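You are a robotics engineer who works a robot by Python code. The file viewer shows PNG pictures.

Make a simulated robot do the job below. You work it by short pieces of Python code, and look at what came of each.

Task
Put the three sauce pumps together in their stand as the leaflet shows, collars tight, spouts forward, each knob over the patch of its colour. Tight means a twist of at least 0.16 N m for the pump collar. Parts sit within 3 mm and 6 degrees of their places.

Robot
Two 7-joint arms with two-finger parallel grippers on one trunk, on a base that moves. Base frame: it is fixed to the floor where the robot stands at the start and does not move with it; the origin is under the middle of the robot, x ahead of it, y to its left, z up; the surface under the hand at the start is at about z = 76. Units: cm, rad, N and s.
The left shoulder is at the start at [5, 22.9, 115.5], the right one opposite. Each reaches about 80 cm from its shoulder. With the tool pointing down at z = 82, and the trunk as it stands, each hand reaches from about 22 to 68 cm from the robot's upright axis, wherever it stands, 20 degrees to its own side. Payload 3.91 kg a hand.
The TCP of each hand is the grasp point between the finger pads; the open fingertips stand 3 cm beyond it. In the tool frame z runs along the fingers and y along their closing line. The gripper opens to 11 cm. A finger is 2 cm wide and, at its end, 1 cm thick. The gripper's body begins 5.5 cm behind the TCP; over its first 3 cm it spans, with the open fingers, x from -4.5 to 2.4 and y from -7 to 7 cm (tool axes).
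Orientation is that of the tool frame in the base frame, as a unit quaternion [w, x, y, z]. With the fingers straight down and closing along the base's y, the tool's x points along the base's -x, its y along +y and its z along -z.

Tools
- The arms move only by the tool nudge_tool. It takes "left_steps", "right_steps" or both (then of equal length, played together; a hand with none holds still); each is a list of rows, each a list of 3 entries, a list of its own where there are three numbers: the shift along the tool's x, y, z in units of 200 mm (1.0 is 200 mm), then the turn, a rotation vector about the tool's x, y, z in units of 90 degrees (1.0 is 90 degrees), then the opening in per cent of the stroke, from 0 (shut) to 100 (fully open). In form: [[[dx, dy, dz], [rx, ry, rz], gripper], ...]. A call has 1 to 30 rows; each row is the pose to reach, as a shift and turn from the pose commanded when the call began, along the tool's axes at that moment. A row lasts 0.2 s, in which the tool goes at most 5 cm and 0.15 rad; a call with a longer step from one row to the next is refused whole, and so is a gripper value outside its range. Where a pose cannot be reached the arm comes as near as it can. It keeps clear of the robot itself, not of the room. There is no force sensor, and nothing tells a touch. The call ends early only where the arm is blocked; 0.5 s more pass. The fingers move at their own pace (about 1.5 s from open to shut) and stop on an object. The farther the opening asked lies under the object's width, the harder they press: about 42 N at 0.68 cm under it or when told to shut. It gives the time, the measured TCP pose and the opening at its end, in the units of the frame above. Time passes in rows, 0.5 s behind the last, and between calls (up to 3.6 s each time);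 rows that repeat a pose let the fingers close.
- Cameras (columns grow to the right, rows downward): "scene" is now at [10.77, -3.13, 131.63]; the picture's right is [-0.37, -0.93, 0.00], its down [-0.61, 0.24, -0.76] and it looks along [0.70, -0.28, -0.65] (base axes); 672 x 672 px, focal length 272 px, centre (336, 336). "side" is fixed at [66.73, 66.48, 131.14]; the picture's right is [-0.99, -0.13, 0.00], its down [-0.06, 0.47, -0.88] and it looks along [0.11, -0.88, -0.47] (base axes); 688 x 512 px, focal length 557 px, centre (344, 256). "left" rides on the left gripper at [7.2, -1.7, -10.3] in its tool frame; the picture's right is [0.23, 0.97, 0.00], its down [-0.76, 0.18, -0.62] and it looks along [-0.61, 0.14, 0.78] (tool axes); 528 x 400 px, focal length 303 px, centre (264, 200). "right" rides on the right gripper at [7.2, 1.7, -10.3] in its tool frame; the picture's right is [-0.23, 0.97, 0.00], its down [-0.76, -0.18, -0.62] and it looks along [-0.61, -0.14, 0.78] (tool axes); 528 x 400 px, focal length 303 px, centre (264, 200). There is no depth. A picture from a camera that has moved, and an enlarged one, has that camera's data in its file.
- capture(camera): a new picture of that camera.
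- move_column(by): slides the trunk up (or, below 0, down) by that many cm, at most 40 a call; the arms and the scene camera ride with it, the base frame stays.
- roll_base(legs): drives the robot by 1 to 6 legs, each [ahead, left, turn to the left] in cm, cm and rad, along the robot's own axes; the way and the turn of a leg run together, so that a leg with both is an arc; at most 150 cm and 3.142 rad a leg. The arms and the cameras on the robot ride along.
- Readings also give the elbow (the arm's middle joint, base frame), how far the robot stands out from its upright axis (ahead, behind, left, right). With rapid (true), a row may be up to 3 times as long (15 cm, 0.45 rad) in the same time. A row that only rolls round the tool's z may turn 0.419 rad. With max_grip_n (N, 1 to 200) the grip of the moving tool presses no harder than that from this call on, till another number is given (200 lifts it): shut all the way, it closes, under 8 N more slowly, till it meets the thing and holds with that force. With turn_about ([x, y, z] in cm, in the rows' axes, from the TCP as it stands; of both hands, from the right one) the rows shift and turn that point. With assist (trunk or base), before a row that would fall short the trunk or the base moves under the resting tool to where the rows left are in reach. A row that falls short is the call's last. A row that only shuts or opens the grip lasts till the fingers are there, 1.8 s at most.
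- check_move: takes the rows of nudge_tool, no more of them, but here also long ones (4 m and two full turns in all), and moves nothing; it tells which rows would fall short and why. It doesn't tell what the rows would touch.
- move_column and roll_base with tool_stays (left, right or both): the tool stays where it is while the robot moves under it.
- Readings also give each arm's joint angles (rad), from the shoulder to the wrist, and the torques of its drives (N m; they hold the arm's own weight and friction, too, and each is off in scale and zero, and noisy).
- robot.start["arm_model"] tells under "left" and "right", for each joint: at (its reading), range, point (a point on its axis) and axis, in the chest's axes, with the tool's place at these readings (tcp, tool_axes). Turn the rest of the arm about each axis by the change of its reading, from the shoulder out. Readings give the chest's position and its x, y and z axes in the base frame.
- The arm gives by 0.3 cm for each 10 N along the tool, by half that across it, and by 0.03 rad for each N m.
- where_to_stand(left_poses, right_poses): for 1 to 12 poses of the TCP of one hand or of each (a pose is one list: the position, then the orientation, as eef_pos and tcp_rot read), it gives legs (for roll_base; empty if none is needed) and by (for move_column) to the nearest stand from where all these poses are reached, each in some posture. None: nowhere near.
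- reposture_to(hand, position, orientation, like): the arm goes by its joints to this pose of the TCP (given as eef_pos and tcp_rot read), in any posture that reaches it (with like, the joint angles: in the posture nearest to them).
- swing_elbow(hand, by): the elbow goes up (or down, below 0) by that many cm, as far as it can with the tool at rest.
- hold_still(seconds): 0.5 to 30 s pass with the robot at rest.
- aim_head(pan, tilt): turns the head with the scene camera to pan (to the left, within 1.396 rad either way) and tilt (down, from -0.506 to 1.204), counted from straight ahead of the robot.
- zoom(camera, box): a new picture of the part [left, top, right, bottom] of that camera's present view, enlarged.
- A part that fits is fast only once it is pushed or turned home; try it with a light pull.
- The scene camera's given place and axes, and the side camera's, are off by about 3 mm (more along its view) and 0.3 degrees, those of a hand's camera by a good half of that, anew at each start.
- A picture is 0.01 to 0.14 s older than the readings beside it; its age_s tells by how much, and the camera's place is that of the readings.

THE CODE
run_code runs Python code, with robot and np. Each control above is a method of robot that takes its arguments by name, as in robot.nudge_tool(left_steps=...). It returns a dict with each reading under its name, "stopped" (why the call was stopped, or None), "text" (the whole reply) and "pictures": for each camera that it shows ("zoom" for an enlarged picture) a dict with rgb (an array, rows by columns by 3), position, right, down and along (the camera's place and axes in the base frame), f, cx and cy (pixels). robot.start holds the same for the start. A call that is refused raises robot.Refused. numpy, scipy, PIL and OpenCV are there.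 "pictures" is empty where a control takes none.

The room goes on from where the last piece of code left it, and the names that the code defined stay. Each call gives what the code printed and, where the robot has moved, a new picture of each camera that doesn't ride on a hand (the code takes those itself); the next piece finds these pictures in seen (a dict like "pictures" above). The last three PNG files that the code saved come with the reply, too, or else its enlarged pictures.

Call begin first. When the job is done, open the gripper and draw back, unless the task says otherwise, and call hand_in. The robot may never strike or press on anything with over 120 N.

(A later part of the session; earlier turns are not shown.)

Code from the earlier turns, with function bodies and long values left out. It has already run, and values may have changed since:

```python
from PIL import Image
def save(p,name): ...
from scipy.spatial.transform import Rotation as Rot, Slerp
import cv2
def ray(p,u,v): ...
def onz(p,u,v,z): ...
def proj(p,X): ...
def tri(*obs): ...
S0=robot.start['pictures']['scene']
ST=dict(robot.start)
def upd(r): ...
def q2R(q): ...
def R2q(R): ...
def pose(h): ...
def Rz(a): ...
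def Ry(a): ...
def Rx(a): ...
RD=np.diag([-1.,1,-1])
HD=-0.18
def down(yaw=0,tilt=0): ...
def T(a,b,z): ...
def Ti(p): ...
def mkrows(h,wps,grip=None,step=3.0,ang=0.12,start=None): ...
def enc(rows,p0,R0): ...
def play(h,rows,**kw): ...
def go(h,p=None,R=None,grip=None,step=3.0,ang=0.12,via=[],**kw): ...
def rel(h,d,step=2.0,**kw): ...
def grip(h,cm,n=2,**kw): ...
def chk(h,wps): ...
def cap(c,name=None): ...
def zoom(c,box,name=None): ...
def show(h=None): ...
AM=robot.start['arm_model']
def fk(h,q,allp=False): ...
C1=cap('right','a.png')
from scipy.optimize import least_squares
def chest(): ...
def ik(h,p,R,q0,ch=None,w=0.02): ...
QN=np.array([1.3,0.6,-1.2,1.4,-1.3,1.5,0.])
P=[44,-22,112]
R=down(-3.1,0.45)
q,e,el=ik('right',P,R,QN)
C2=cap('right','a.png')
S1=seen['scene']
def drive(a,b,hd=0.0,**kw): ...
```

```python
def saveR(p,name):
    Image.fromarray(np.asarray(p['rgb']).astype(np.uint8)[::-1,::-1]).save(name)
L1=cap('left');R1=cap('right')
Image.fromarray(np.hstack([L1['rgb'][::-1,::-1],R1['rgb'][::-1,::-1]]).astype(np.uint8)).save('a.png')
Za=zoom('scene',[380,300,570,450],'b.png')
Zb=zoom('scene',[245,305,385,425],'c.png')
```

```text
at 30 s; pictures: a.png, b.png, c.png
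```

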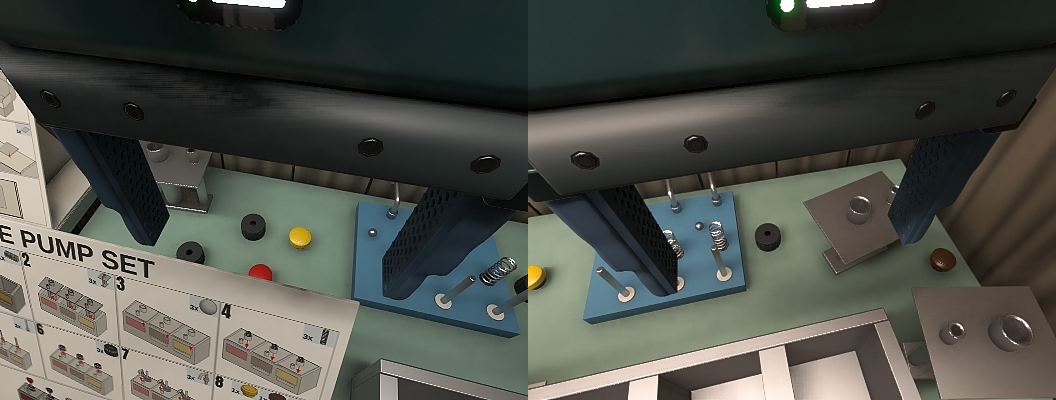

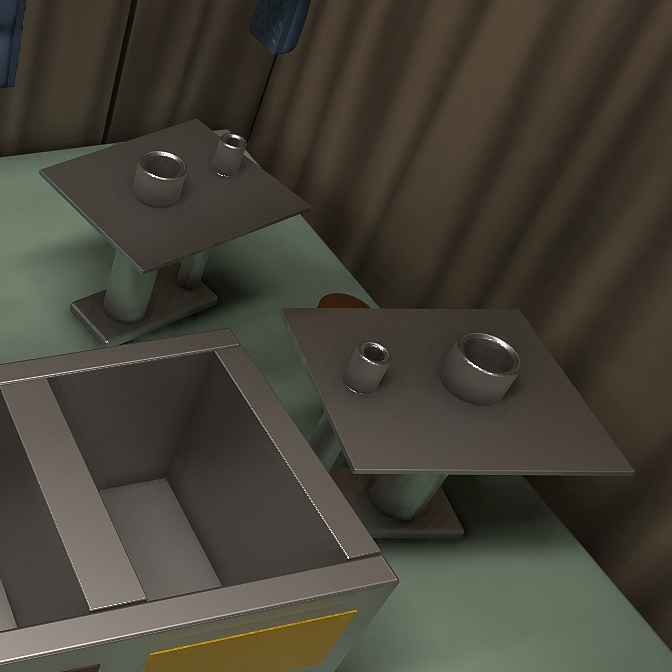

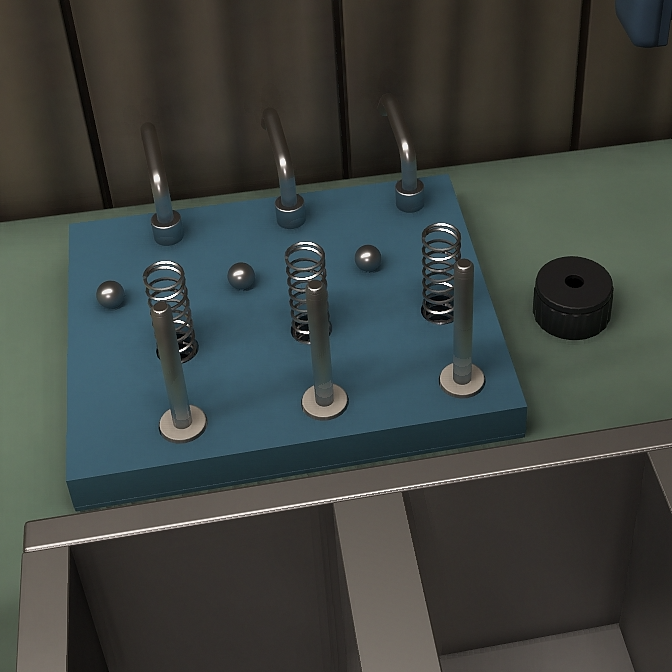

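```python
print('red',Ti(onz(L1,527-260,399-272,78.3)))
CAMT={'left':np.array([7.2,-1.7,-10.3]),'right':np.array([7.2,1.7,-10.3])}
def camR(p): return np.array([p['right'],p['down'],p['along']],float).T
# nominal camera mount in tool frame from the pictures
for h,pp in [('left',L1),('right',R1)]:
    p,R=pose(h); print(h,R.T@(pp['position']-p)); print(np.round(R.T@camR(pp),4))
def mount(s):
    al=np.array([-0.6064,0.142*s,0.7824]); al/=np.linalg.norm(al); ri=np.array([0.228*s,0.9736,0]); ri-=al*(ri@al); ri/=np.linalg.norm(ri)
    return np.array([ri,np.cross(al,ri),al]).T
CAMR={'left':mount(1),'right':mount(-1)}
def lookpose(h,X,dist,R,uv=(264,130)):
    d=CAMR[h]@np.array([(uv[0]-264)/303.3,(uv[1]-200)/303.3,1]); d/=np.linalg.norm(d)
    return np.array(X)-R@(CAMT[h]+d*dist)
def handpts(p,R,h,gap=11):
    g=gap/2+1
    P=[[0,g,3],[0,-g,3],[0,g,-2],[0,-g,-2]]+[[x,y,z] for x in(-4.5,2.4) for y in (-7,7) for z in(-5.5,-11)]+[list(CAMT[h]+[x,y,z]) for x in(-1,3) for y in(-2.5,2.5) for z in (-3,1.5)]
    return p+np.array(P)@R.T
def leafdist(PT):
    a0=np.array([57.7,76]);a1=np.array([72.2,102.8]);u=(a1-a0);L=np.linalg.norm(u);u/=L
    v=PT[:,[0,2]]-a0; s=np.clip(v@u,0,L); d=np.linalg.norm(v-np.outer(s,u),axis=1); db=np.maximum(0,np.maximum(1.2-PT[:,1],PT[:,1]-44))
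    return np.hypot(d,db)
def TiP(P): return np.asarray(P)@Rz(-HD).T
LC=T(66,20,91)
cands=[]
for yaw,tilt,roll in [(0,0,0),(0.7,0,0),(1.3,0,0),(0.7,.5,0),(0,.55,0),(-.7,.5,0),(-1.3,.1,0),(-.7,0,0),(0,.2,.35),(0,.2,-.35),(0,-.2,0)]:
    R=Rz(HD+yaw)@Ry(-tilt)@Rx(roll)@RD; P=lookpose('left',LC,37,R)
    q,e,el=ik('left',P,R,ST['left_joint angles']); H=TiP(handpts(P,R,'left'))
    print((yaw,tilt,roll),Ti(P),q,round(e,2),'leaf',leafdist(H).min().round(1),'amin',H[:,0].min().round(1),'zmin',H[:,2].min().round(1))
```

```text
red [84.31 11.72 78.3 ]
left [  7.07  -1.68 -10.32]
[[ 0.23 -0.76 -0.61]
 [ 0.97  0.18  0.14]
 [-0.   -0.62  0.78]]
right [  7.14   1.69 -10.38]
[[-0.23 -0.76 -0.61]
 [ 0.97 -0.18 -0.14]
 [-0.   -0.62  0.78]]
(0, 0, 0) [ 57.68  18.07 114.09] [ 2.06  1.31 -1.43  2.22 -1.07  1.97 -2.12] 0.0 leaf 16.7 amin 47.5 zmin 111.1
(0.7, 0, 0) [ 60.88  13.16 114.09] [ 2.1   1.11 -1.53  2.14 -1.08  1.86 -1.33] 0.0 leaf 10.9 amin 52.6 zmin 111.1
(1.3, 0, 0) [ 65.64  11.46 114.09] [ 2.11  0.98 -1.63  1.98 -1.13  1.81 -0.8 ] 0.0 leaf 8.3 amin 58.3 zmin 111.1
(0.7, 0.5, 0) [ 53.19   6.68 107.27] [ 1.95  0.62 -1.42  2.48 -1.29  1.98 -0.58] 4.42 leaf 12.9 amin 41.0 zmin 104.6
(0, 0.55, 0) [ 46.84  18.07 106.33] [ 1.42  2.22 -0.83  2.48 -1.04  1.42 -2.8 ] 11.19 leaf 21.4 amin 31.2 zmin 103.8
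(-0.7, 0.5, 0) [ 50.7   30.36 107.27] [ 2.78  2.03 -1.88  2.48 -1.18  1.98 -2.97] 9.26 leaf 15.1 amin 36.3 zmin 104.6
(-1.3, 0.1, 0) [ 61.3   29.68 113.14] [ 1.6   1.29 -0.92  2.34 -1.12  1.98 -2.97] 17.52 leaf 8.7 amin 53.6 zmin 110.2
(-0.7, 0, 0) [ 58.39  23.88 114.09] [ 2.35  1.41 -1.76  2.16 -1.13  1.98 -2.97] 1.97 leaf 12.7 amin 47.9 zmin 111.1
(0, 0.2, 0.35) [ 53.67  10.27 109.95] [ 2.06  0.86 -1.45  2.48 -1.14  1.98 -1.49] 1.54 leaf 16.5 amin 41.1 zmin 105.0
(0, 0.2, -0.35) [ 53.4   26.1  111.25] [ 2.14  1.89 -1.49  2.24 -1.05  1.83 -2.65] 0.0 leaf 17.3 amin 40.6 zmin 106.3
(0, -0.2, 0) [ 62.43  18.07 115.28] [ 2.25  1.12 -1.79  1.92 -0.99  1.98 -2.26] 0.0 leaf 14.1 amin 54.2 zmin 112.3
at 30 s; pictures: none, as the robot has not moved
```

```python
drive(13,2)
plan=[]
q=ST['left_joint angles']
for yaw,tilt,roll in [(0,0,0),(0.7,0,0),(1.3,0,0),(1.0,.5,0),(0.3,.55,0),(-.3,.5,0),(-.6,0.1,0),(0,.2,.35),(0,.2,-.35),(0.3,-.15,0)]:
    R=Rz(HD+yaw)@Ry(-tilt)@Rx(roll)@RD; P=lookpose('left',LC,37,R)
    q,e,el=ik('left',P,R,q); H=TiP(handpts(P,R,'left'))
    print((yaw,tilt,roll),Ti(P),q,round(e,2),'leaf',leafdist(H).min().round(1),'amin',H[:,0].min().round(1),'zmin',H[:,2].min().round(1))
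    plan.append((P,R))
```

```text
at [13.34  1.86  0.  ] 0.0010000000000000009
(0, 0, 0) [ 57.68  18.07 114.09] [ 1.95  0.67 -1.52  1.69 -1.23  1.81 -2.08] 0.0 leaf 16.7 amin 47.5 zmin 111.1
(0.7, 0, 0) [ 60.88  13.16 114.09] [ 1.98  0.48 -1.6   1.49 -1.22  1.75 -1.4 ] 0.0 leaf 10.9 amin 52.6 zmin 111.1
(1.3, 0, 0) [ 65.64  11.46 114.09] [ 1.98  0.34 -1.68  1.23 -1.22  1.73 -0.94] 0.0 leaf 8.3 amin 58.3 zmin 111.1
(1.0, 0.5, 0) [ 57.7    3.49 107.27] [ 2.03  0.06 -1.82  1.58 -1.44  1.75 -0.72] 0.0 leaf 8.1 amin 47.8 zmin 104.6
(0.3, 0.55, 0) [ 48.26  12.49 106.33] [ 2.1   0.52 -1.76  2.38 -1.66  1.59 -1.02] 0.0 leaf 18.5 amin 33.1 zmin 103.8
(-0.3, 0.5, 0) [ 47.88  23.58 107.27] [ 0.91  0.91 -0.4   2.48 -1.79  1.98 -2.26] 0.87 leaf 19.4 amin 32.0 zmin 104.6
(-0.6, 0.1, 0) [ 56.17  24.38 113.14] [ 1.6   0.86 -1.07  1.85 -1.43  1.98 -2.71] 0.0 leaf 14.2 amin 44.3 zmin 110.2
(0, 0.2, 0.35) [ 53.67  10.27 109.95] [ 1.87  0.35 -1.52  1.85 -1.48  1.98 -1.64] 0.0 leaf 16.5 amin 41.1 zmin 105.0
(0, 0.2, -0.35) [ 53.4   26.1  111.25] [ 1.74  1.22 -1.32  2.05 -1.24  1.51 -2.28] 0.0 leaf 17.3 amin 40.6 zmin 106.3
(0.3, -0.15, 0) [ 62.01  16.74 115.07] [ 1.9   0.51 -1.5   1.34 -1.19  1.91 -1.92] 0.0 leaf 12.7 amin 53.4 zmin 112.1
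at 32 s; pictures: scene, side
```

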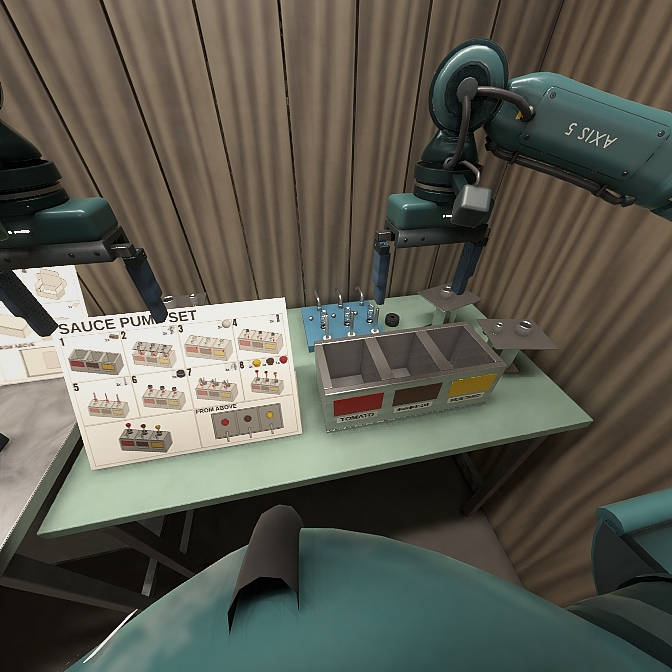

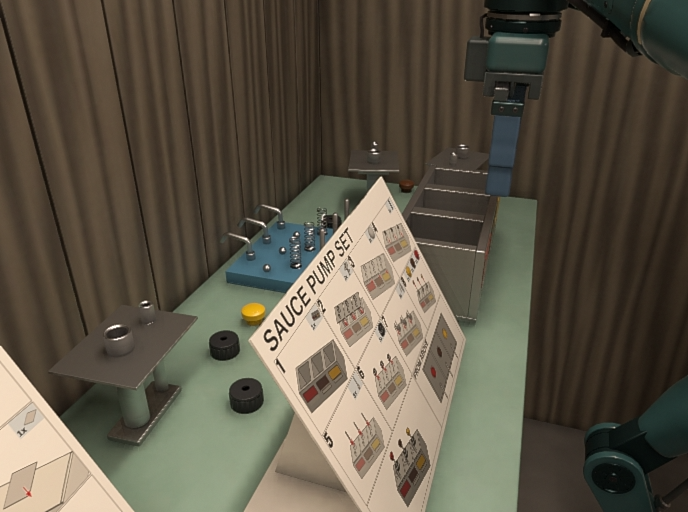

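```python
CAL={'left':[],'right':[]}
def calshot(h):
    upd(robot.hold_still(seconds=0.6))
    p=cap(h); z=zoom(h,[132,20,396,220]); CAL[h].append(dict(full=p,z=z,pose=pose(h),q=ST[h+'_joint angles'],chest=chest()))
    return p
for i,(P,R) in enumerate(plan):
    if i==5: continue
    try: go('left',P,R)
    except RuntimeError as e: print([l for l in ST['text'].split('\n') if 'reach' in l])
    calshot('left'); p,Rm=pose('left'); print(i,p-P,np.round(Rot.from_matrix(Rm@R.T).as_rotvec(),4),ST['left_joint angles'],ST['chest position'])
ims=[c['full']['rgb'] for c in CAL['left']]
Image.fromarray(np.vstack([np.hstack(ims[i:i+3]) for i in (0,3,6)]).astype(np.uint8)).save('a.png')
save(CAL['left'][0]['z'],'b.png')
```

```text
0 [0.09 0.25 0.03] [-0. -0. -0.] [1.986, 0.67, -1.574, 1.682, -1.215, 1.782, -2.091] [13.43, -0.31, 115.79]
1 [ 0.03 -0.07 -0.11] [ 0.    0.01 -0.  ] [2.021, 0.471, -1.665, 1.482, -1.176, 1.723, -1.422] [13.32, -0.2, 115.52]
2 [-0.05  0.03  0.09] [-0.    0.    0.01] [2.025, 0.33, -1.745, 1.222, -1.161, 1.698, -0.956] [13.3, -0.33, 115.71]
3 [ 0.13  0.05 -0.13] [ 0. -0. -0.] [2.072, 0.044, -1.874, 1.573, -1.393, 1.698, -0.735] [13.3, -0.33, 115.71]
4 [0.03 0.02 0.02] [ 0. -0.  0.] [2.204, 0.49, -1.848, 2.374, -1.627, 1.499, -1.009] [13.3, -0.33, 115.72]
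6 [ 0.   -0.12 -0.1 ] [-0.   -0.   -0.01] [2.145, 0.908, -1.761, 1.848, -1.19, 1.632, -2.808] [13.32, -0.34, 115.66]
7 [ 0.03 -0.05 -0.11] [0. 0. 0.] [2.201, 0.302, -1.869, 1.84, -1.255, 1.67, -1.707] [13.3, -0.16, 115.56]
8 [-0.    0.19  0.05] [-0.  0. -0.] [2.143, 1.215, -1.766, 2.042, -1.145, 1.395, -2.332] [13.41, -0.3, 115.42]
9 [-0.06 -0.19  0.16] [-0.  0. -0.] [2.11, 0.482, -1.84, 1.325, -0.972, 1.751, -2.021] [13.35, -0.42, 115.64]
at 52 s; pictures: scene, side, a.png, b.png
```

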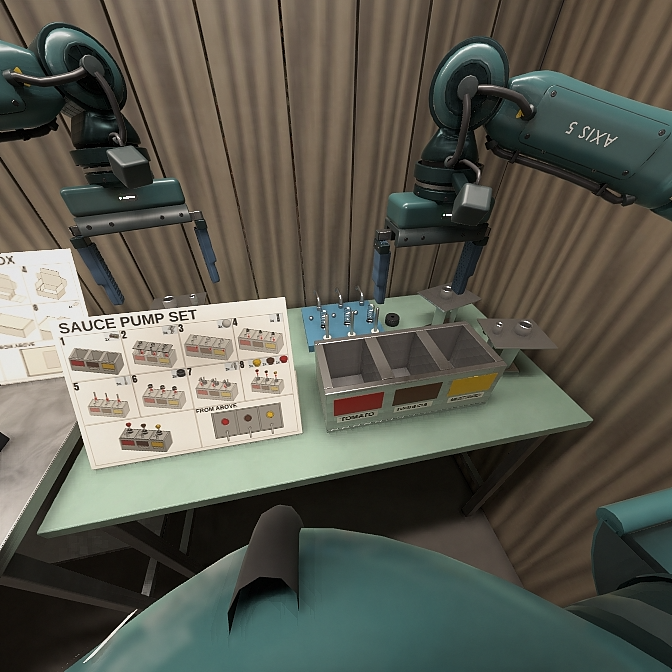

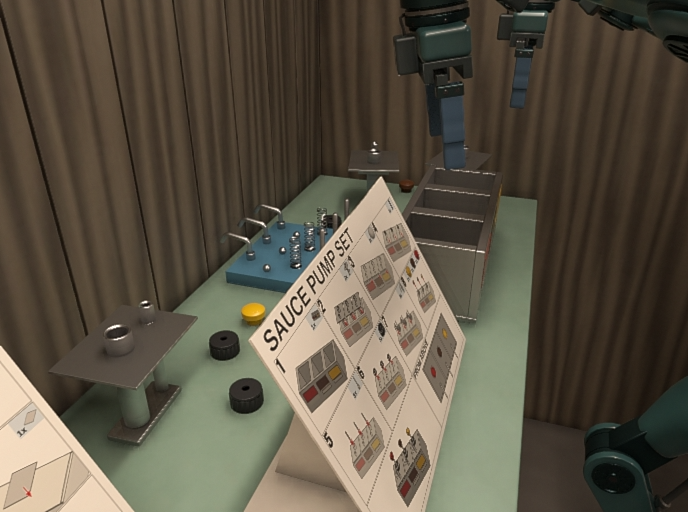

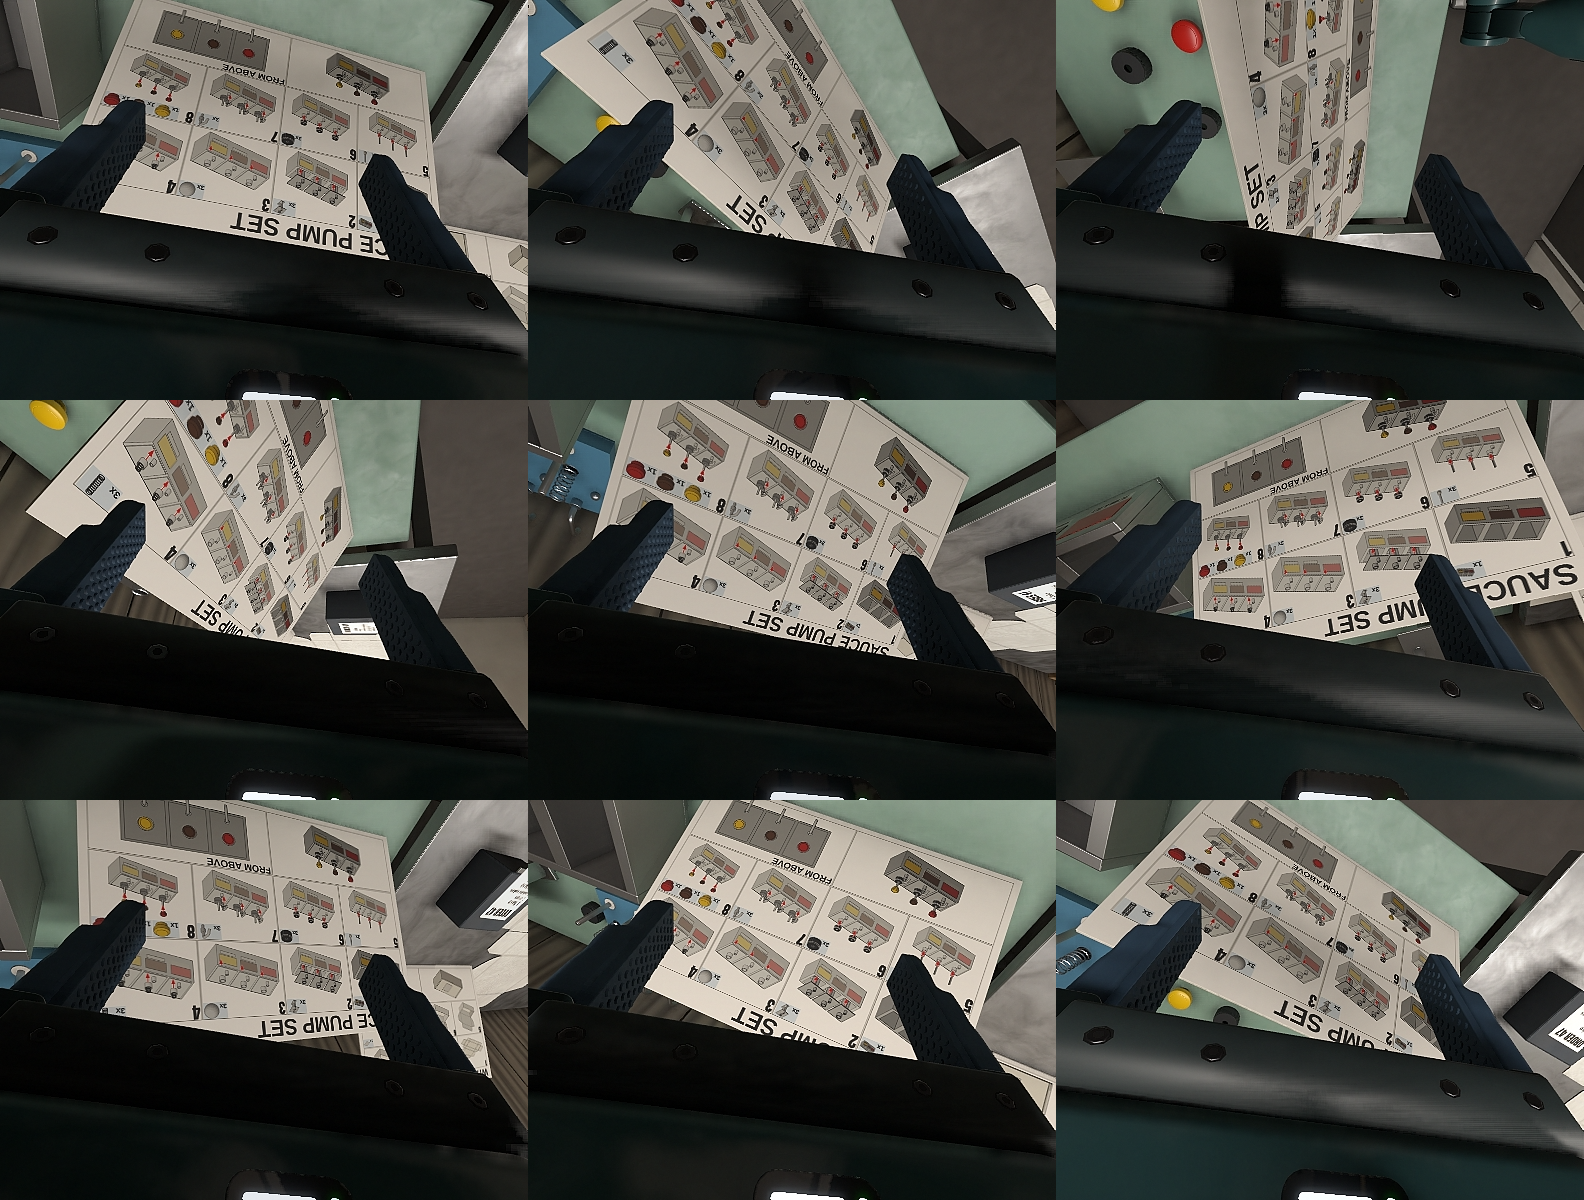

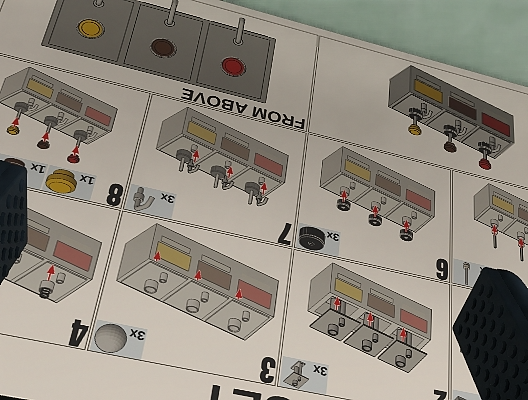

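```python
go('left',T(52,30,116),down(HD))
drive(13,20)
plan=[]
q=ST['right_joint angles']
for yaw,tilt,roll in [(0.6,0.1,0),(0.3,.5,0),(0,0,0),(0,.2,.35),(0,.2,-.35),(-0.3,.55,0),(-.7,0.0,0),(-1.0,.4,0),(-1.2,0,0),(-0.3,-.15,0)]:
    R=Rz(HD+yaw)@Ry(-tilt)@Rx(roll)@RD; P=lookpose('right',LC-T(0,3,0),37,R)
    q,e,el=ik('right',P,R,q); H=TiP(handpts(P,R,'right'))
    print((yaw,tilt,roll),Ti(P),q,round(e,2),'leaf',leafdist(H).min().round(1),'bmax',H[:,1].max().round(1),'zmin',H[:,2].min().round(1))
    if e<0.1 and leafdist(H).min()>7: plan.append((P,R))
show()
for i,(P,R) in enumerate(plan):
    try: go('right',P,R)
    except RuntimeError as e: print([l for l in ST['text'].split('\n') if 'reach' in l])
    calshot('right'); p,Rm=pose('right'); print(i,p-P,np.round(Rot.from_matrix(Rm@R.T).as_rotvec(),4),ST['right_joint angles'],ST['chest position'])
ims=[c['full']['rgb'] for c in CAL['right']]
Image.fromarray(np.vstack([np.hstack(ims[i:i+3]) for i in (0,3)]).astype(np.uint8)).save('a.png')
```

```text
at [12.61 20.41  0.  ] -0.0030000000000000027
(0.6, 0.1, 0) [ 56.17  12.62 113.14] [ 1.9   0.5  -1.45  1.73 -1.3   1.71 -2.47] 0.0 leaf 14.2 bmax 20.6 zmin 110.2
(0.3, 0.5, 0) [ 47.88  13.42 107.27] [ 1.81  0.62 -1.44  2.38 -1.74  1.57 -1.67] 0.0 leaf 19.4 bmax 20.5 zmin 104.6
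(0, 0, 0) [ 57.68  18.93 114.09] [ 1.83  0.23 -1.36  1.44 -1.35  1.87 -1.87] 0.0 leaf 16.7 bmax 25.9 zmin 111.1
(0, 0.2, 0.35) [ 53.4   10.9  111.25] [ 1.64  0.75 -1.19  2.04 -1.42  1.53 -1.85] 0.0 leaf 17.3 bmax 18.0 zmin 106.3
(0, 0.2, -0.35) [ 53.67  26.73 109.95] [ 1.88 -0.14 -1.52  1.37 -1.49  1.98 -1.63] 0.0 leaf 16.5 bmax 37.1 zmin 105.0
(-0.3, 0.55, 0) [ 48.26  24.51 106.33] [ 1.82  0.02 -1.52  1.96 -1.76  1.87 -0.96] 0.0 leaf 18.5 bmax 33.5 zmin 103.8
(-0.7, 0.0, 0) [ 60.88  23.84 114.09] [ 1.79  0.02 -1.29  1.14 -1.49  1.92 -1.27] 0.0 leaf 10.9 bmax 33.6 zmin 111.1
(-1.0, 0.4, 0) [ 58.63  32.06 109.03] [ 1.82 -0.35 -1.51  0.95 -1.68  1.95 -0.9 ] 0.0 leaf 8.2 bmax 46.6 zmin 106.3
(-1.2, 0, 0) [ 64.79  25.46 114.09] [ 1.81 -0.12 -1.32  0.83 -1.54  1.9  -0.96] 0.0 leaf 8.4 bmax 36.5 zmin 111.1
(-0.3, -0.15, 0) [ 62.01  20.26 115.07] [ 1.79  0.07 -1.28  1.04 -1.37  1.98 -1.78] 0.0 leaf 12.7 bmax 27.4 zmin 112.1
left p [ 59.52  38.08 116.08] T [ 51.74  48.12 116.08] yaw -0.180 z-axis [ 0.  0. -1.] gap 11.01 q [2.293, 1.031, -1.822, 1.874, -1.108, 1.82, -2.288] elbow T [ 31.65  68.72 126.91]
right p [ 53.95  -9.49 113.94] T [ 54.78   0.32 113.94] yaw -0.176 z-axis [ 0.01 -0.   -1.  ] gap 10.98 q [1.958, 0.812, -1.503, 1.812, -1.223, 1.838, -2.089] elbow T [ 38.93 -23.61 124.28]
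base [16.06, 17.82, -0.183] chest [16.31, 17.62, 115.52] out [46.5, 29.5, 55.2, 50.4] t 55.8
0 [ 0.03 -0.05  0.06] [ 0.  0. -0.] [1.895, 0.499, -1.447, 1.724, -1.302, 1.719, -2.47] [16.29, 17.76, 115.5]
1 [-0.    0.03 -0.16] [-0.   -0.    0.01] [1.89, 0.621, -1.522, 2.381, -1.723, 1.494, -1.662] [16.29, 17.76, 115.55]
2 [-0.14  0.1   0.11] [ 0.  0. -0.] [1.92, 0.243, -1.48, 1.438, -1.248, 1.785, -1.892] [16.3, 17.76, 115.55]
3 [ 0.28 -0.25 -0.11] [ 0.  0. -0.] [1.801, 0.787, -1.381, 2.028, -1.346, 1.417, -1.881] [16.36, 17.64, 115.33]
4 [-0.15  0.19  0.22] [-0.  0.  0.] [2.066, -0.147, -1.726, 1.379, -1.278, 1.789, -1.665] [16.29, 17.64, 115.73]
5 [ 0.02 -0.11 -0.19] [ 0.   -0.    0.01] [2.164, -0.003, -1.77, 1.972, -1.532, 1.503, -0.925] [16.44, 17.62, 115.71]
6 [ 0.07 -0.1  -0.01] [-0. -0. -0.] [2.007, 0.044, -1.651, 1.15, -1.152, 1.695, -1.323] [16.44, 17.62, 115.71]
7 [-0.18  0.09  0.07] [ 0.01  0.01 -0.02] [2.03, -0.375, -1.831, 0.937, -1.274, 1.752, -0.908] [16.44, 17.62, 115.7]
8 [0.18 0.16 0.21] [-0.   -0.01  0.02] [1.99, -0.108, -1.7, 0.836, -1.157, 1.717, -1.016] [16.44, 17.62, 115.71]
9 [ 0.05 -0.07 -0.11] [ 0.  0. -0.] [1.946, 0.099, -1.587, 1.04, -1.103, 1.82, -1.834] [16.44, 17.62, 115.74]
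at 77 s; pictures: scene, side, a.png
```

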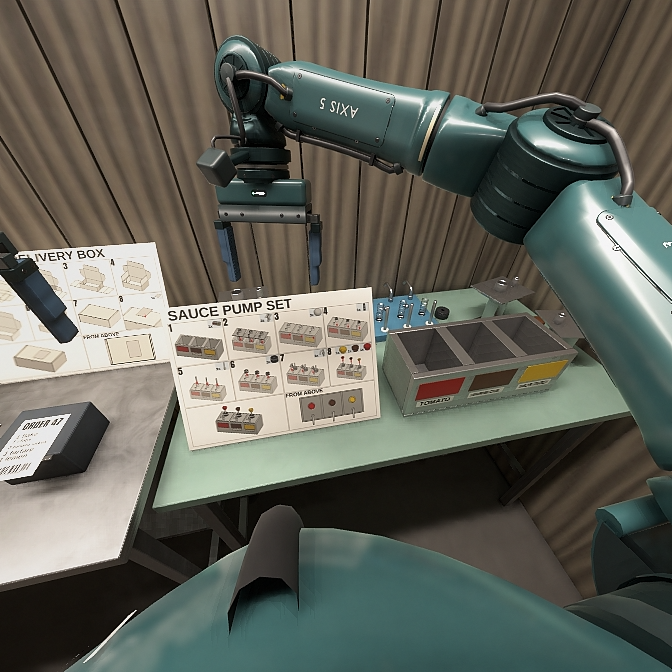

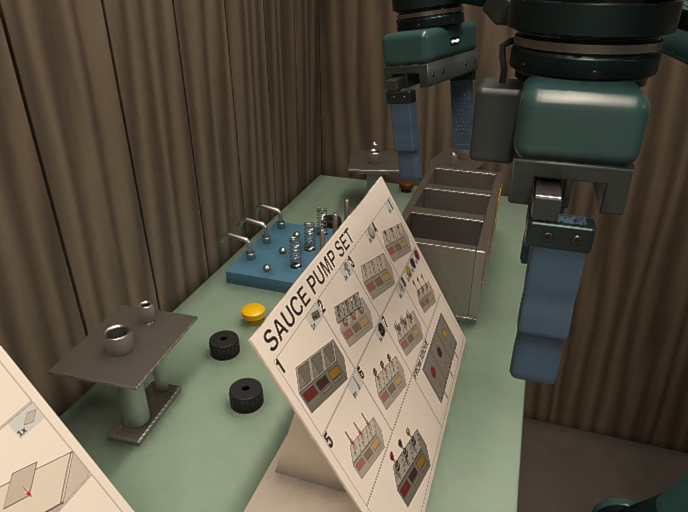

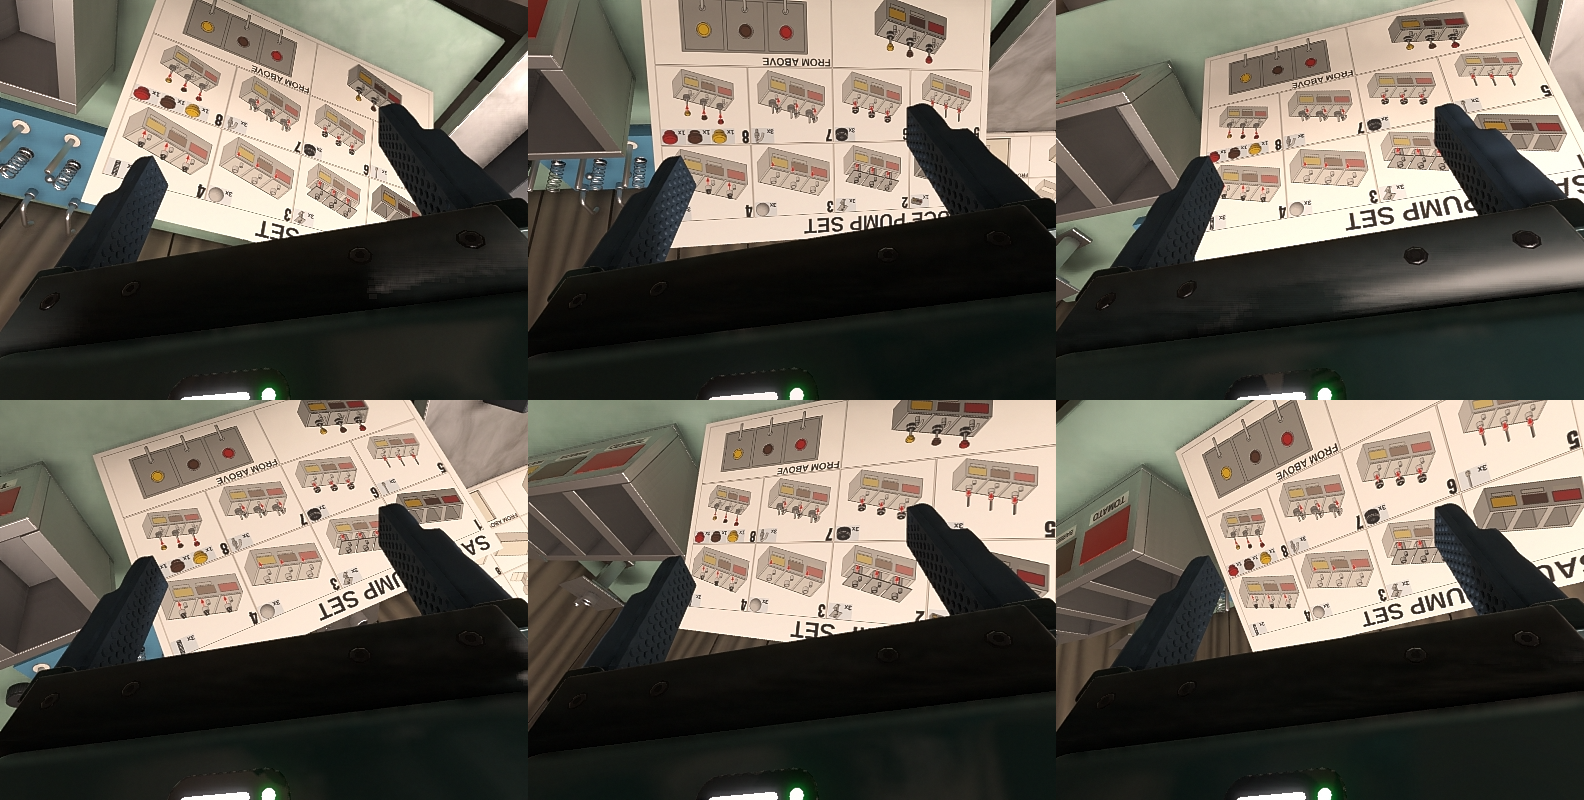

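```python
SZ=zoom('scene',[155,275,395,455]); DZ=zoom('side',[240,170,480,512])
O=T(57.7,44,76); E1=T(0,-1,0); E2=T(14.5,0,26.8); E2/=np.linalg.norm(E2)
SC=16.
def rect(p):
    xs,ys=np.meshgrid((np.arange(int(44*SC))+.5)/SC,(np.arange(int(31*SC))+.5)/SC)
    uv=proj(p,O+xs[...,None]*E1+(31-ys[...,None])*E2)-0.5
    g=cv2.cvtColor(p['rgb'].astype(np.uint8),cv2.COLOR_RGB2GRAY)
    return cv2.remap(g,uv[...,0].astype(np.float32),uv[...,1].astype(np.float32),cv2.INTER_CUBIC)
ref=rect(SZ)
pts=cv2.goodFeaturesToTrack(cv2.GaussianBlur(ref,(0,0),1.5),300,0.03,16)[:,0].astype(int)
pts=[p for p in pts if 40<p[0]<ref.shape[1]-40 and 40<p[1]<ref.shape[0]-40]
def match(p,W=14,S=22):
    im=rect(p); out=[]
    for k,(x,y) in enumerate(pts):
        t=ref[y-W:y+W+1,x-W:x+W+1]; s=im[y-W-S:y+W+S+1,x-W-S:x+W+S+1]
        c=cv2.matchTemplate(cv2.GaussianBlur(s,(0,0),1),cv2.GaussianBlur(t,(0,0),1),cv2.TM_CCOEFF_NORMED); j,i=np.unravel_index(c.argmax(),c.shape)
        if c[j,i]<0.85 or min(i,j)==0 or max(i,j)==2*S: continue
        dx=.5*(c[j,i-1]-c[j,i+1])/(c[j,i-1]-2*c[j,i]+c[j,i+1]); dy=.5*(c[j-1,i]-c[j+1,i])/(c[j-1,i]-2*c[j,i]+c[j+1,i])
        out.append((k,x+i-S+dx,y+j-S+dy))
    if len(out)<12: return None
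    out=np.array(out); src=np.array(pts,float)[out[:,0].astype(int)]
    H,m=cv2.findHomography(src,out[:,1:],cv2.RANSAC,0.8); out=out[m[:,0]>0]
    X=O+((out[:,1]+.5)/SC)[:,None]*E1+(31-(out[:,2]+.5)/SC)[:,None]*E2
    return out[:,0].astype(int),proj(p,X)
OBS=[]
for h in CAL:
    for i,c in enumerate(CAL[h]):
        for k in('full','z'):
            m=match(c[k])
            if m is not None: OBS.append((h,i,c[k],m[0],m[1]))
        print(h,i,[len(o[3]) for o in OBS if o[0]==h and o[1]==i], (c['pose'][1].T@(c['full']['position']-c['pose'][0])))
Image.fromarray(np.hstack([ref,rect(CAL['left'][0]['z'])])).save('a.png')
```

```text
left 0 [170, 152] [  7.15  -1.74 -10.23]
left 1 [168, 150] [  7.27  -1.81 -10.28]
left 2 [83, 118] [  7.2   -1.67 -10.29]
left 3 [155, 158] [  7.31  -1.72 -10.45]
left 4 [189, 160] [  7.27  -1.79 -10.3 ]
left 5 [192, 148] [  7.11  -1.67 -10.43]
left 6 [172, 161] [  7.26  -1.64 -10.41]
left 7 [175, 143] [  7.27  -1.8  -10.47]
left 8 [170, 151] [  7.17  -1.52 -10.34]
right 0 [165, 154] [  7.21   1.83 -10.3 ]
right 1 [178, 144] [  7.26   1.62 -10.47]
right 2 [175, 140] [  7.27   1.54 -10.23]
right 3 [187, 137] [  7.14   1.59 -10.36]
right 4 [163, 132] [  7.28   1.48 -10.19]
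right 5 [159, 129] [  7.38   1.55 -10.26]
right 6 [143, 125] [  7.28   1.63 -10.25]
right 7 [137, 127] [  7.13   1.71 -10.35]
right 8 [103, 112] [  7.32   1.63 -10.15]
right 9 [179, 132] [  7.14   1.72 -10.25]
at 77 s; pictures: a.png
```

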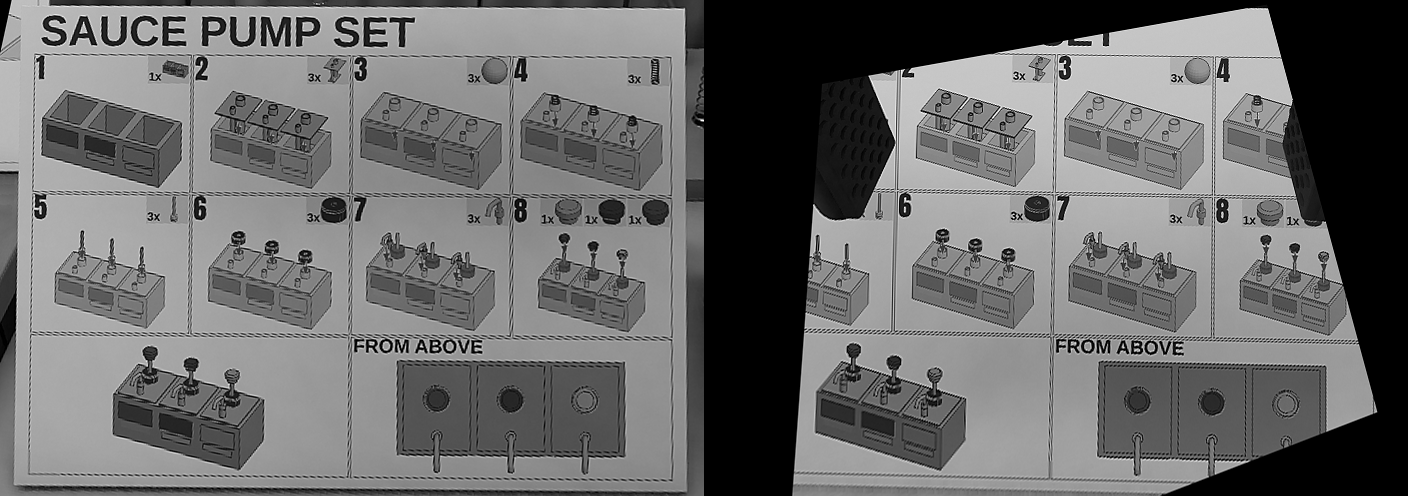

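```python
def corr(p,c):
    Rc=camR(p); R2=Rc@Rot.from_rotvec(c[3:6]).as_matrix(); o=dict(p)
    o['position']=np.array(p['position'])+Rc@c[:3]; o['right'],o['down'],o['along']=R2.T; return o
PA=np.array(pts,float); Xr=O+((PA[:,0]+.5)/SC)[:,None]*E1+(31-(PA[:,1]+.5)/SC)[:,None]*E2; UVr=proj(SZ,Xr); N0=np.cross(E1,E2)
def model(x):
    s=corr(SZ,x[12:18]); n=N0+x[18]*E1+x[19]*E2; P0=O+22*E1+15*E2+x[20]*N0
    D=s['along']+np.outer((UVr[:,0]-s['cx'])/s['f'],s['right'])+np.outer((UVr[:,1]-s['cy'])/s['f'],s['down'])
    return s['position']+D*((P0-s['position'])@n/(D@n))[:,None]
def res(x,per=False):
    X=model(x); out=[]
    for h,i,p,k,uv in OBS:
        c=x[:6] if h=='left' else x[6:12]
        out.append((proj(corr(p,c),X[k])-uv)*303.3/p['f'])
    return out if per else np.r_[np.concatenate(out).ravel(),x[12:15]*1,x[15:18]*60]
s=least_squares(res,np.zeros(21),loss='soft_l1',f_scale=0.5)
np.set_printoptions(precision=3)
print(s.x[:6],s.x[6:12],s.x[12:18],s.x[18:])
for o,r_ in zip(OBS,res(s.x,True)): print(o[0],o[1],r_.mean(0),r_.std(0))
CX=s.x
```

```text
[ 0.319  0.444 -1.436  0.001 -0.005  0.003] [ 0.159  0.415 -1.586  0.001 -0.004  0.002] [-0.31  -0.194 -2.359 -0.002  0.009  0.007] [-0.015  0.028 -0.277]
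left 0 [-0.588 -0.001] [0.208 0.125]
left 0 [-0.591 -0.013] [0.205 0.124]
left 1 [0.701 0.235] [0.095 0.114]
left 1 [0.715 0.245] [0.085 0.098]
left 2 [ 0.052 -0.376] [0.201 0.173]
left 2 [ 0.101 -0.35 ] [0.205 0.161]
left 3 [-0.018  0.296] [0.292 0.342]
left 3 [-0.093  0.242] [0.235 0.257]
left 4 [-0.065  0.096] [0.125 0.11 ]
left 4 [-0.04   0.109] [0.083 0.093]
left 5 [ 0.035 -1.975] [0.087 0.128]
left 5 [ 0.03  -1.943] [0.066 0.105]
left 6 [ 0.123 -0.005] [0.095 0.119]
left 6 [ 0.135 -0.008] [0.084 0.098]
left 7 [0.483 0.539] [0.168 0.096]
left 7 [0.524 0.516] [0.128 0.104]
left 8 [-1.573 -0.15 ] [0.195 0.112]
left 8 [-1.538 -0.137] [0.19  0.094]
right 0 [-1.268 -0.249] [0.195 0.084]
right 0 [-1.267 -0.247] [0.189 0.069]
right 1 [ 0.547 -0.04 ] [0.173 0.14 ]
right 1 [ 0.602 -0.033] [0.143 0.105]
right 2 [-0.43   1.486] [0.202 0.184]
right 2 [-0.359  1.417] [0.12  0.124]
right 3 [-0.105 -0.201] [0.182 0.125]
right 3 [-0.114 -0.251] [0.175 0.08 ]
right 4 [ 1.065 -0.102] [0.089 0.105]
right 4 [ 1.07  -0.125] [0.071 0.086]
right 5 [0.361 1.218] [0.121 0.234]
right 5 [0.393 1.148] [0.085 0.146]
right 6 [-0.347 -0.212] [0.081 0.126]
right 6 [-0.332 -0.236] [0.069 0.11 ]
right 7 [ 0.325 -0.415] [0.201 0.19 ]
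right 7 [ 0.375 -0.407] [0.122 0.159]
right 8 [0.297 0.972] [0.111 0.283]
right 8 [0.312 0.938] [0.092 0.246]
right 9 [-0.543 -0.276] [0.216 0.098]
right 9 [-0.556 -0.276] [0.194 0.094]
at 77 s; pictures: none, as the robot has not moved
```

```python
views=[(h,i) for h in CAL for i in range(len(CAL[h]))]
def res2(x,sp=0.07,sa=0.002):
    X=model(x); out=[]
    for h,i,p,k,uv in OBS:
        c=(x[:6] if h=='left' else x[6:12])+x[21+6*views.index((h,i)):][:6]
        out.append(((proj(corr(p,c),X[k])-uv)*303.3/p['f']).ravel()/0.2)
    v=x[21:].reshape(-1,6)
    return np.r_[np.concatenate(out),x[0:3]/.2,x[3:6]/.003,x[6:9]/.2,x[9:12]/.003,x[12:15]/.4,x[15:18]/.006,(v[:,:3]/sp).ravel(),(v[:,3:]/sa).ravel()]
s=least_squares(res2,np.zeros(21+6*len(views)),x_scale=np.r_[np.tile([1,1,1,.02,.02,.02],3),.02,.02,1,np.tile([1,1,1,.02,.02,.02],len(views))])
x=s.x; np.set_printoptions(precision=4)
print(x[:6],x[6:12],x[12:18],x[18:21],np.sqrt(np.mean(s.fun**2)),sep='\n')
cov=np.linalg.inv(s.jac.T@s.jac); print('sd',np.sqrt(np.diag(cov))[:12])
v=x[21:].reshape(-1,6); print(v.std(0))
for n,(h,i) in enumerate(views):
    c=CAL[h][i]; Rc=camR(c['full']); dw=Rc@v[n,:3]
    tc=c['pose'][0]+c['pose'][1]@CAMT[h]-c['full']['position']
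    cc,Rch=c['chest']; pf,Rf=fk(h,c['q']); fc=cc+Rch@(pf+Rf@CAMT[h])-c['full']['position']
    print(h,i,np.round(dw,2),np.round(Rc@v[n,3:]*1000,1),'tcp-based',np.round(tc,2),'fk',np.round(fc,2),np.round(1000*Rot.from_matrix(c['pose'][1]@CAMR[h]@Rc.T).as_rotvec(),1),np.round(1000*Rot.from_matrix(Rch@Rf@CAMR[h]@Rc.T).as_rotvec(),1))
CX=x
```

```text
[ 0.096   0.0363  0.0354  0.001  -0.0003 -0.0017]
[ 0.0232  0.0359 -0.1037  0.0004  0.0012 -0.0019]
[-0.1037  0.0338  0.0627 -0.001   0.0004  0.0025]
[-0.0112  0.0271 -0.2965]
0.4101357102879356
sd [0.0395 0.0522 0.1192 0.0009 0.0011 0.001  0.0397 0.0528 0.1199 0.0009 0.0011 0.001 ]
[0.0574 0.0585 0.0511 0.0007 0.001  0.0007]
left 0 [-0.03 -0.06  0.08] [-1.1 -0.7  0.6] tcp-based [-0.05  0.05  0.07] fk [ 0.05 -0.05  0.05] [-2.7 -0.7  1.9] [-1.3 -0.4  2.4]
left 1 [-0.07  0.04  0.03] [ 1.1 -0.4  0.2] tcp-based [0.   0.13 0.02] fk [-0.08  0.17 -0.07] [0.2 1.1 0.2] [1.7 0.8 2. ]
left 2 [-0.05 -0.05 -0.02] [0.1 0.3 1.3] tcp-based [ 0.03 -0.01  0.01] fk [-0.06 -0.1  -0.03] [-1.3  3.8  4.1] [-0.3  2.   1.4]
left 3 [ 0.01  0.11 -0.03] [-0.4  0.3 -0.7] tcp-based [ 0.1   0.14 -0.08] fk [ 0.01  0.14 -0.06] [ 0.9 -1.3  0.3] [-0.3  1.   0. ]
left 4 [-0.04  0.    0.06] [ 0.4  0.5 -0.7] tcp-based [0.05 0.09 0.04] fk [-0.1   0.02  0.04] [-0.7  0.7 -0.9] [ 1.   1.2 -2. ]
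left 5 [-0.06  0.03 -0.08] [1.2 1.3 0.3] tcp-based [-0.08  0.04 -0.14] fk [-0.13  0.03  0.06] [3.7 0.  1.6] [1.2 1.8 2.8]
left 6 [ 0.02 -0.04  0.04] [0.5 0.4 0.2] tcp-based [ 0.08 -0.04 -0.11] fk [-0.07  0.18 -0.04] [-1.7  1.7  2.3] [-0.4 -0.  -0. ]
left 7 [ 0.09  0.03 -0.  ] [1.  0.  0.6] tcp-based [ 0.11  0.01 -0.18] fk [ 0.16 -0.    0.01] [ 0.5 -0.1  2.1] [1.4 1.6 2.1]
left 8 [ 0.03 -0.1  -0.07] [-1.9 -1.5 -0.6] tcp-based [-0.01 -0.18 -0.03] fk [-0.01 -0.25 -0.04] [-3.6 -2.4  1. ] [-0.9  0.8 -0. ]
right 0 [ 0.03 -0.11 -0.02] [-2.   0.3  0.5] tcp-based [ 0.06 -0.12  0.  ] fk [ 0.03  0.08 -0.1 ] [0.2 1.6 0.6] [-1.6  1.4 -0.7]
right 1 [ 0.06  0.01 -0.04] [0.3 0.6 1.8] tcp-based [ 0.12  0.1  -0.12] fk [ 0.04  0.24 -0.09] [ 2.5 -1.5  1.2] [0.2 0.  2.2]
right 2 [ 0.14 -0.03  0.04] [-1.6 -0.  -0.6] tcp-based [0.09 0.15 0.07] fk [ 0.16  0.09 -0.07] [-0.4  0.  -1.1] [-1.6  0.4 -2. ]
right 3 [-0.06  0.04 -0.01] [-0.7  0.3 -0.4] tcp-based [-0.03  0.13 -0.03] fk [0.03 0.14 0.02] [-0.   0.1 -1.1] [-0.1  2.6 -2.8]
right 4 [ 0.04  0.1  -0.06] [ 0.7 -0.2  0.4] tcp-based [0.11 0.22 0.05] fk [ 0.05  0.12 -0.07] [ 1.7  1.3 -2.1] [ 2.2 -1.1 -0.3]
right 5 [0.   0.01 0.07] [ 0.5 -2.  -0.1] tcp-based [0.19 0.07 0.13] fk [0.22 0.01 0.26] [ 1.8 -1.3  0.2] [ 1.5 -1.  -1.7]
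right 6 [-0.02  0.04  0.04] [ 0.5  1.5 -0.3] tcp-based [ 0.1  -0.02  0.05] fk [ 0.12 -0.02  0.14] [1.1 2.8 0.3] [ 0.8  1.  -0.7]
right 7 [-0.    0.04 -0.09] [-0.1 -1.1  1.3] tcp-based [-0.03  0.04 -0.08] fk [ 0.17 -0.08  0.04] [-2.1  0.7 -0.6] [-0.2 -1.2 -0.5]
right 8 [ 0.   -0.05  0.01] [-0.1  0.   0.1] tcp-based [ 0.09 -0.1   0.15] fk [ 0.16 -0.2   0.13] [ 0.8 -2.2 -1.3] [ 0.6 -0.2 -1.9]
right 9 [-0.09 -0.02  0.04] [ 0.2 -0.3 -0.3] tcp-based [-0.06  0.01  0.06] fk [ 0.08 -0.04  0.1 ] [ 0.6 -1.4 -2. ] [-0.1 -0.2 -3.5]
at 77 s; pictures: none, as the robot has not moved
```

```python
np.set_printoptions(precision=2)
HE={'left':CX[:6].copy(),'right':CX[6:12].copy(),'scene':CX[12:18].copy()*0.5,'side':np.zeros(6)}
def fixp(p,c):
    p=dict(p); p['raw']={k:p[k] for k in('position','right','down','along')}; p['cam']=c
    if c in('left','right'):
        # blend the three noisy readings of the hand's pose
        P,R=pose(c); cc,Rch=chest(); pf,Rf=fk(c,ST[c+'_joint angles'])
        a=np.array(p['position']); b=P+R@CAMT[c]; f=cc+Rch@(pf+Rf@CAMT[c])
        if np.linalg.norm(a-b)<0.6: p['position']=0.55*a+0.3*b+0.15*f
        else: print('pose stale',a-b)
        Rt=camR(p)@CAMR[c].T; p['tool']=(p['position']-Rt@CAMT[c],Rt)
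    return corr(p,HE[c])
def cap(c,name=None):
    p=fixp(robot.capture(camera=c)['pictures'][c],c)
    if name: save(p,name)
    return p
def zoom(c,box,name=None):
    p=fixp(robot.zoom(camera=c,box=[int(round(x)) for x in box])['pictures']['zoom'],c)
    if name: save(p,name)
    return p
def zat(c,X,size,name=None):
    "enlarged picture centred on world point X, about size cm wide"
    f=cap(c); u,v=proj(f,X); d=(np.array(X)-f['position'])@f['along']; H,W=f['rgb'].shape[:2]
    w=min(W,max(W/6,size*f['f']/d)); hh=w*H/W
    l=np.clip(u-w/2,0,W-w); t=np.clip(v-hh/2,0,H-hh)
    return zoom(c,[l,t,l+w,t+hh],name)
def tile(ims,name,n=3):
    ims=[np.asarray(i['rgb'] if isinstance(i,dict) else i).astype(np.uint8) for i in ims]
    H=max(i.shape[0] for i in ims);W=max(i.shape[1] for i in ims); n=min(n,len(ims))
    out=np.zeros((H*((len(ims)+n-1)//n),W*n,3),np.uint8)
    for k,i in enumerate(ims): out[k//n*H:k//n*H+i.shape[0],k%n*W:k%n*W+i.shape[1]]=i
    Image.fromarray(out).save(name)
def top(p,a,b,z,ha,hb=None,sc=None,grid=1.0,gam=1.0):
    "view from above of the plane z; up = +a, left = +b"
    hb=hb or ha; sc=sc or 260/max(ha,hb)
    bs=b+hb-(np.arange(int(2*hb*sc))+.5)/sc; as_=a+ha-(np.arange(int(2*ha*sc))+.5)/sc
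    B,A=np.meshgrid(bs,as_); X=np.stack([A,B,np.full_like(A,z)],-1)@Rz(HD).T
    uv=proj(p,X)-.5
    im=cv2.remap(p['rgb'].astype(np.uint8),uv[...,0].astype(np.float32),uv[...,1].astype(np.float32),cv2.INTER_CUBIC)
    if gam!=1: im=(255*(im/255.)**gam).astype(np.uint8)
    if grid:
        for g in np.arange(np.ceil((a-ha)/grid)*grid,a+ha,grid):
            y=int((a+ha-g)*sc); cv2.line(im,(0,y),(8,y),(0,255,255),1); cv2.putText(im,'%g'%g,(9,y+4),0,.35,(0,255,255),1)
        for g in np.arange(np.ceil((b-hb)/grid)*grid,b+hb,grid):
            x=int((b+hb-g)*sc); cv2.line(im,(x,0),(x,8),(0,255,255),1); cv2.putText(im,'%g'%g,(x-10,19),0,.35,(0,255,255),1)
    return im
go('right',T(54,2,114),down(HD))
drive(26,-8)
R=down(HD); go('right',lookpose('right',T(64,-23.5,90),32,R,(255,110)),R)
show()
V1=cap('right','a.png')
```

```text
at [26.6  -8.19  0.  ] 0.0
left p [ 67.75   7.74 116.07] T [ 65.27  19.74 116.07] yaw -0.180 z-axis [ 0.  0. -1.] gap 11.01 q [2.293, 1.031, -1.824, 1.876, -1.108, 1.82, -2.286] elbow T [ 44.81  40.22 127.11]
right p [ 54.84 -31.98 109.17] T [ 59.68 -21.65 109.17] yaw -0.178 z-axis [ 0. -0. -1.] gap 10.98 q [1.981, 0.756, -1.557, 2.155, -1.157, 1.649, -1.724] elbow T [ 53.7  -50.92 125.34]
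base [24.71, -12.85, -0.18] chest [24.53, -12.92, 115.66] out [43.6, 29.5, 55.2, 48.6] t 83.2
at 83 s; pictures: scene, side, a.png
```

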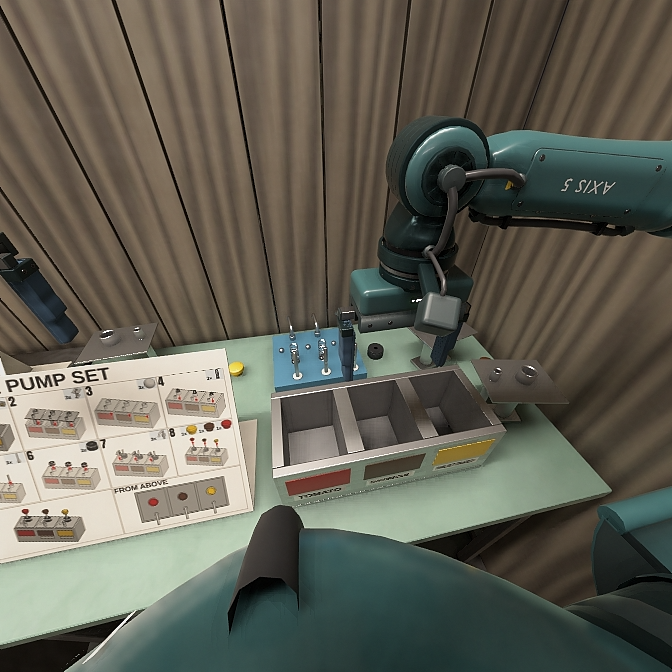

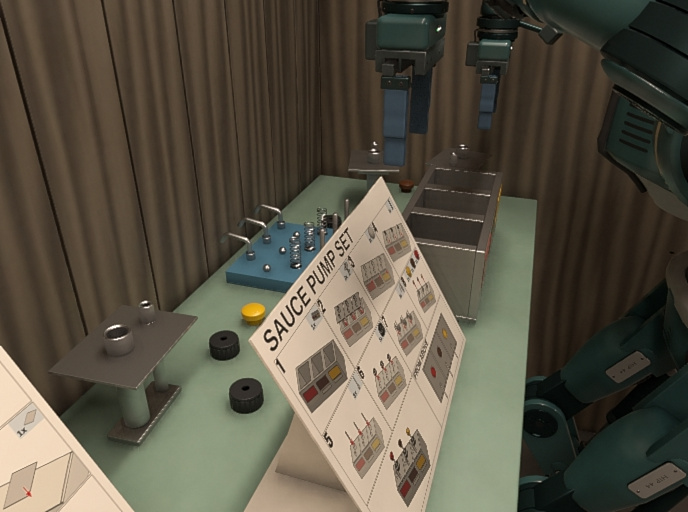

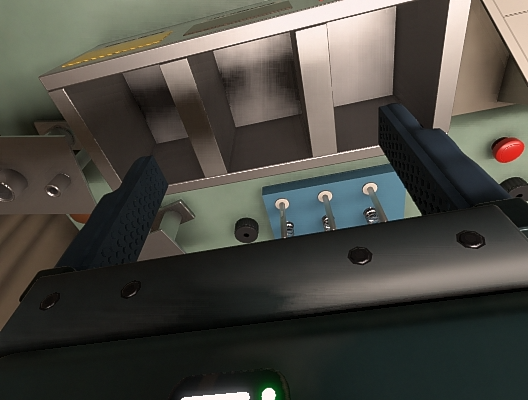

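```python
R=down(HD-0.8); go('right',T(64,-18,110),R); V2=cap('right')
R=down(HD+0.7); go('right',T(62,-27,110),R); V3=cap('right')
R=down(HD); go('right',T(58,-22,114),R); V4=cap('right'); show('right')
VS=zoom('scene',[260,330,520,520])
tile([top(v,64,-23.5,90,11,23,sc=22,grid=2) for v in (V1,V2,V3,V4,VS)],'a.png',n=1)
```

```text
right p [ 53.07 -32.04 114.  ] T [ 57.95 -22.02 114.  ] yaw -0.186 z-axis [-0. -0. -1.] gap 10.98 q [2.086, 0.754, -1.497, 2.135, -1.021, 1.721, -1.696] elbow T [ 52.48 -50.83 127.62]
base [24.71, -12.85, -0.18] chest [24.68, -12.77, 115.67] out [43.6, 29.5, 55.2, 48.7] t 89.5
at 90 s; pictures: scene, side
```

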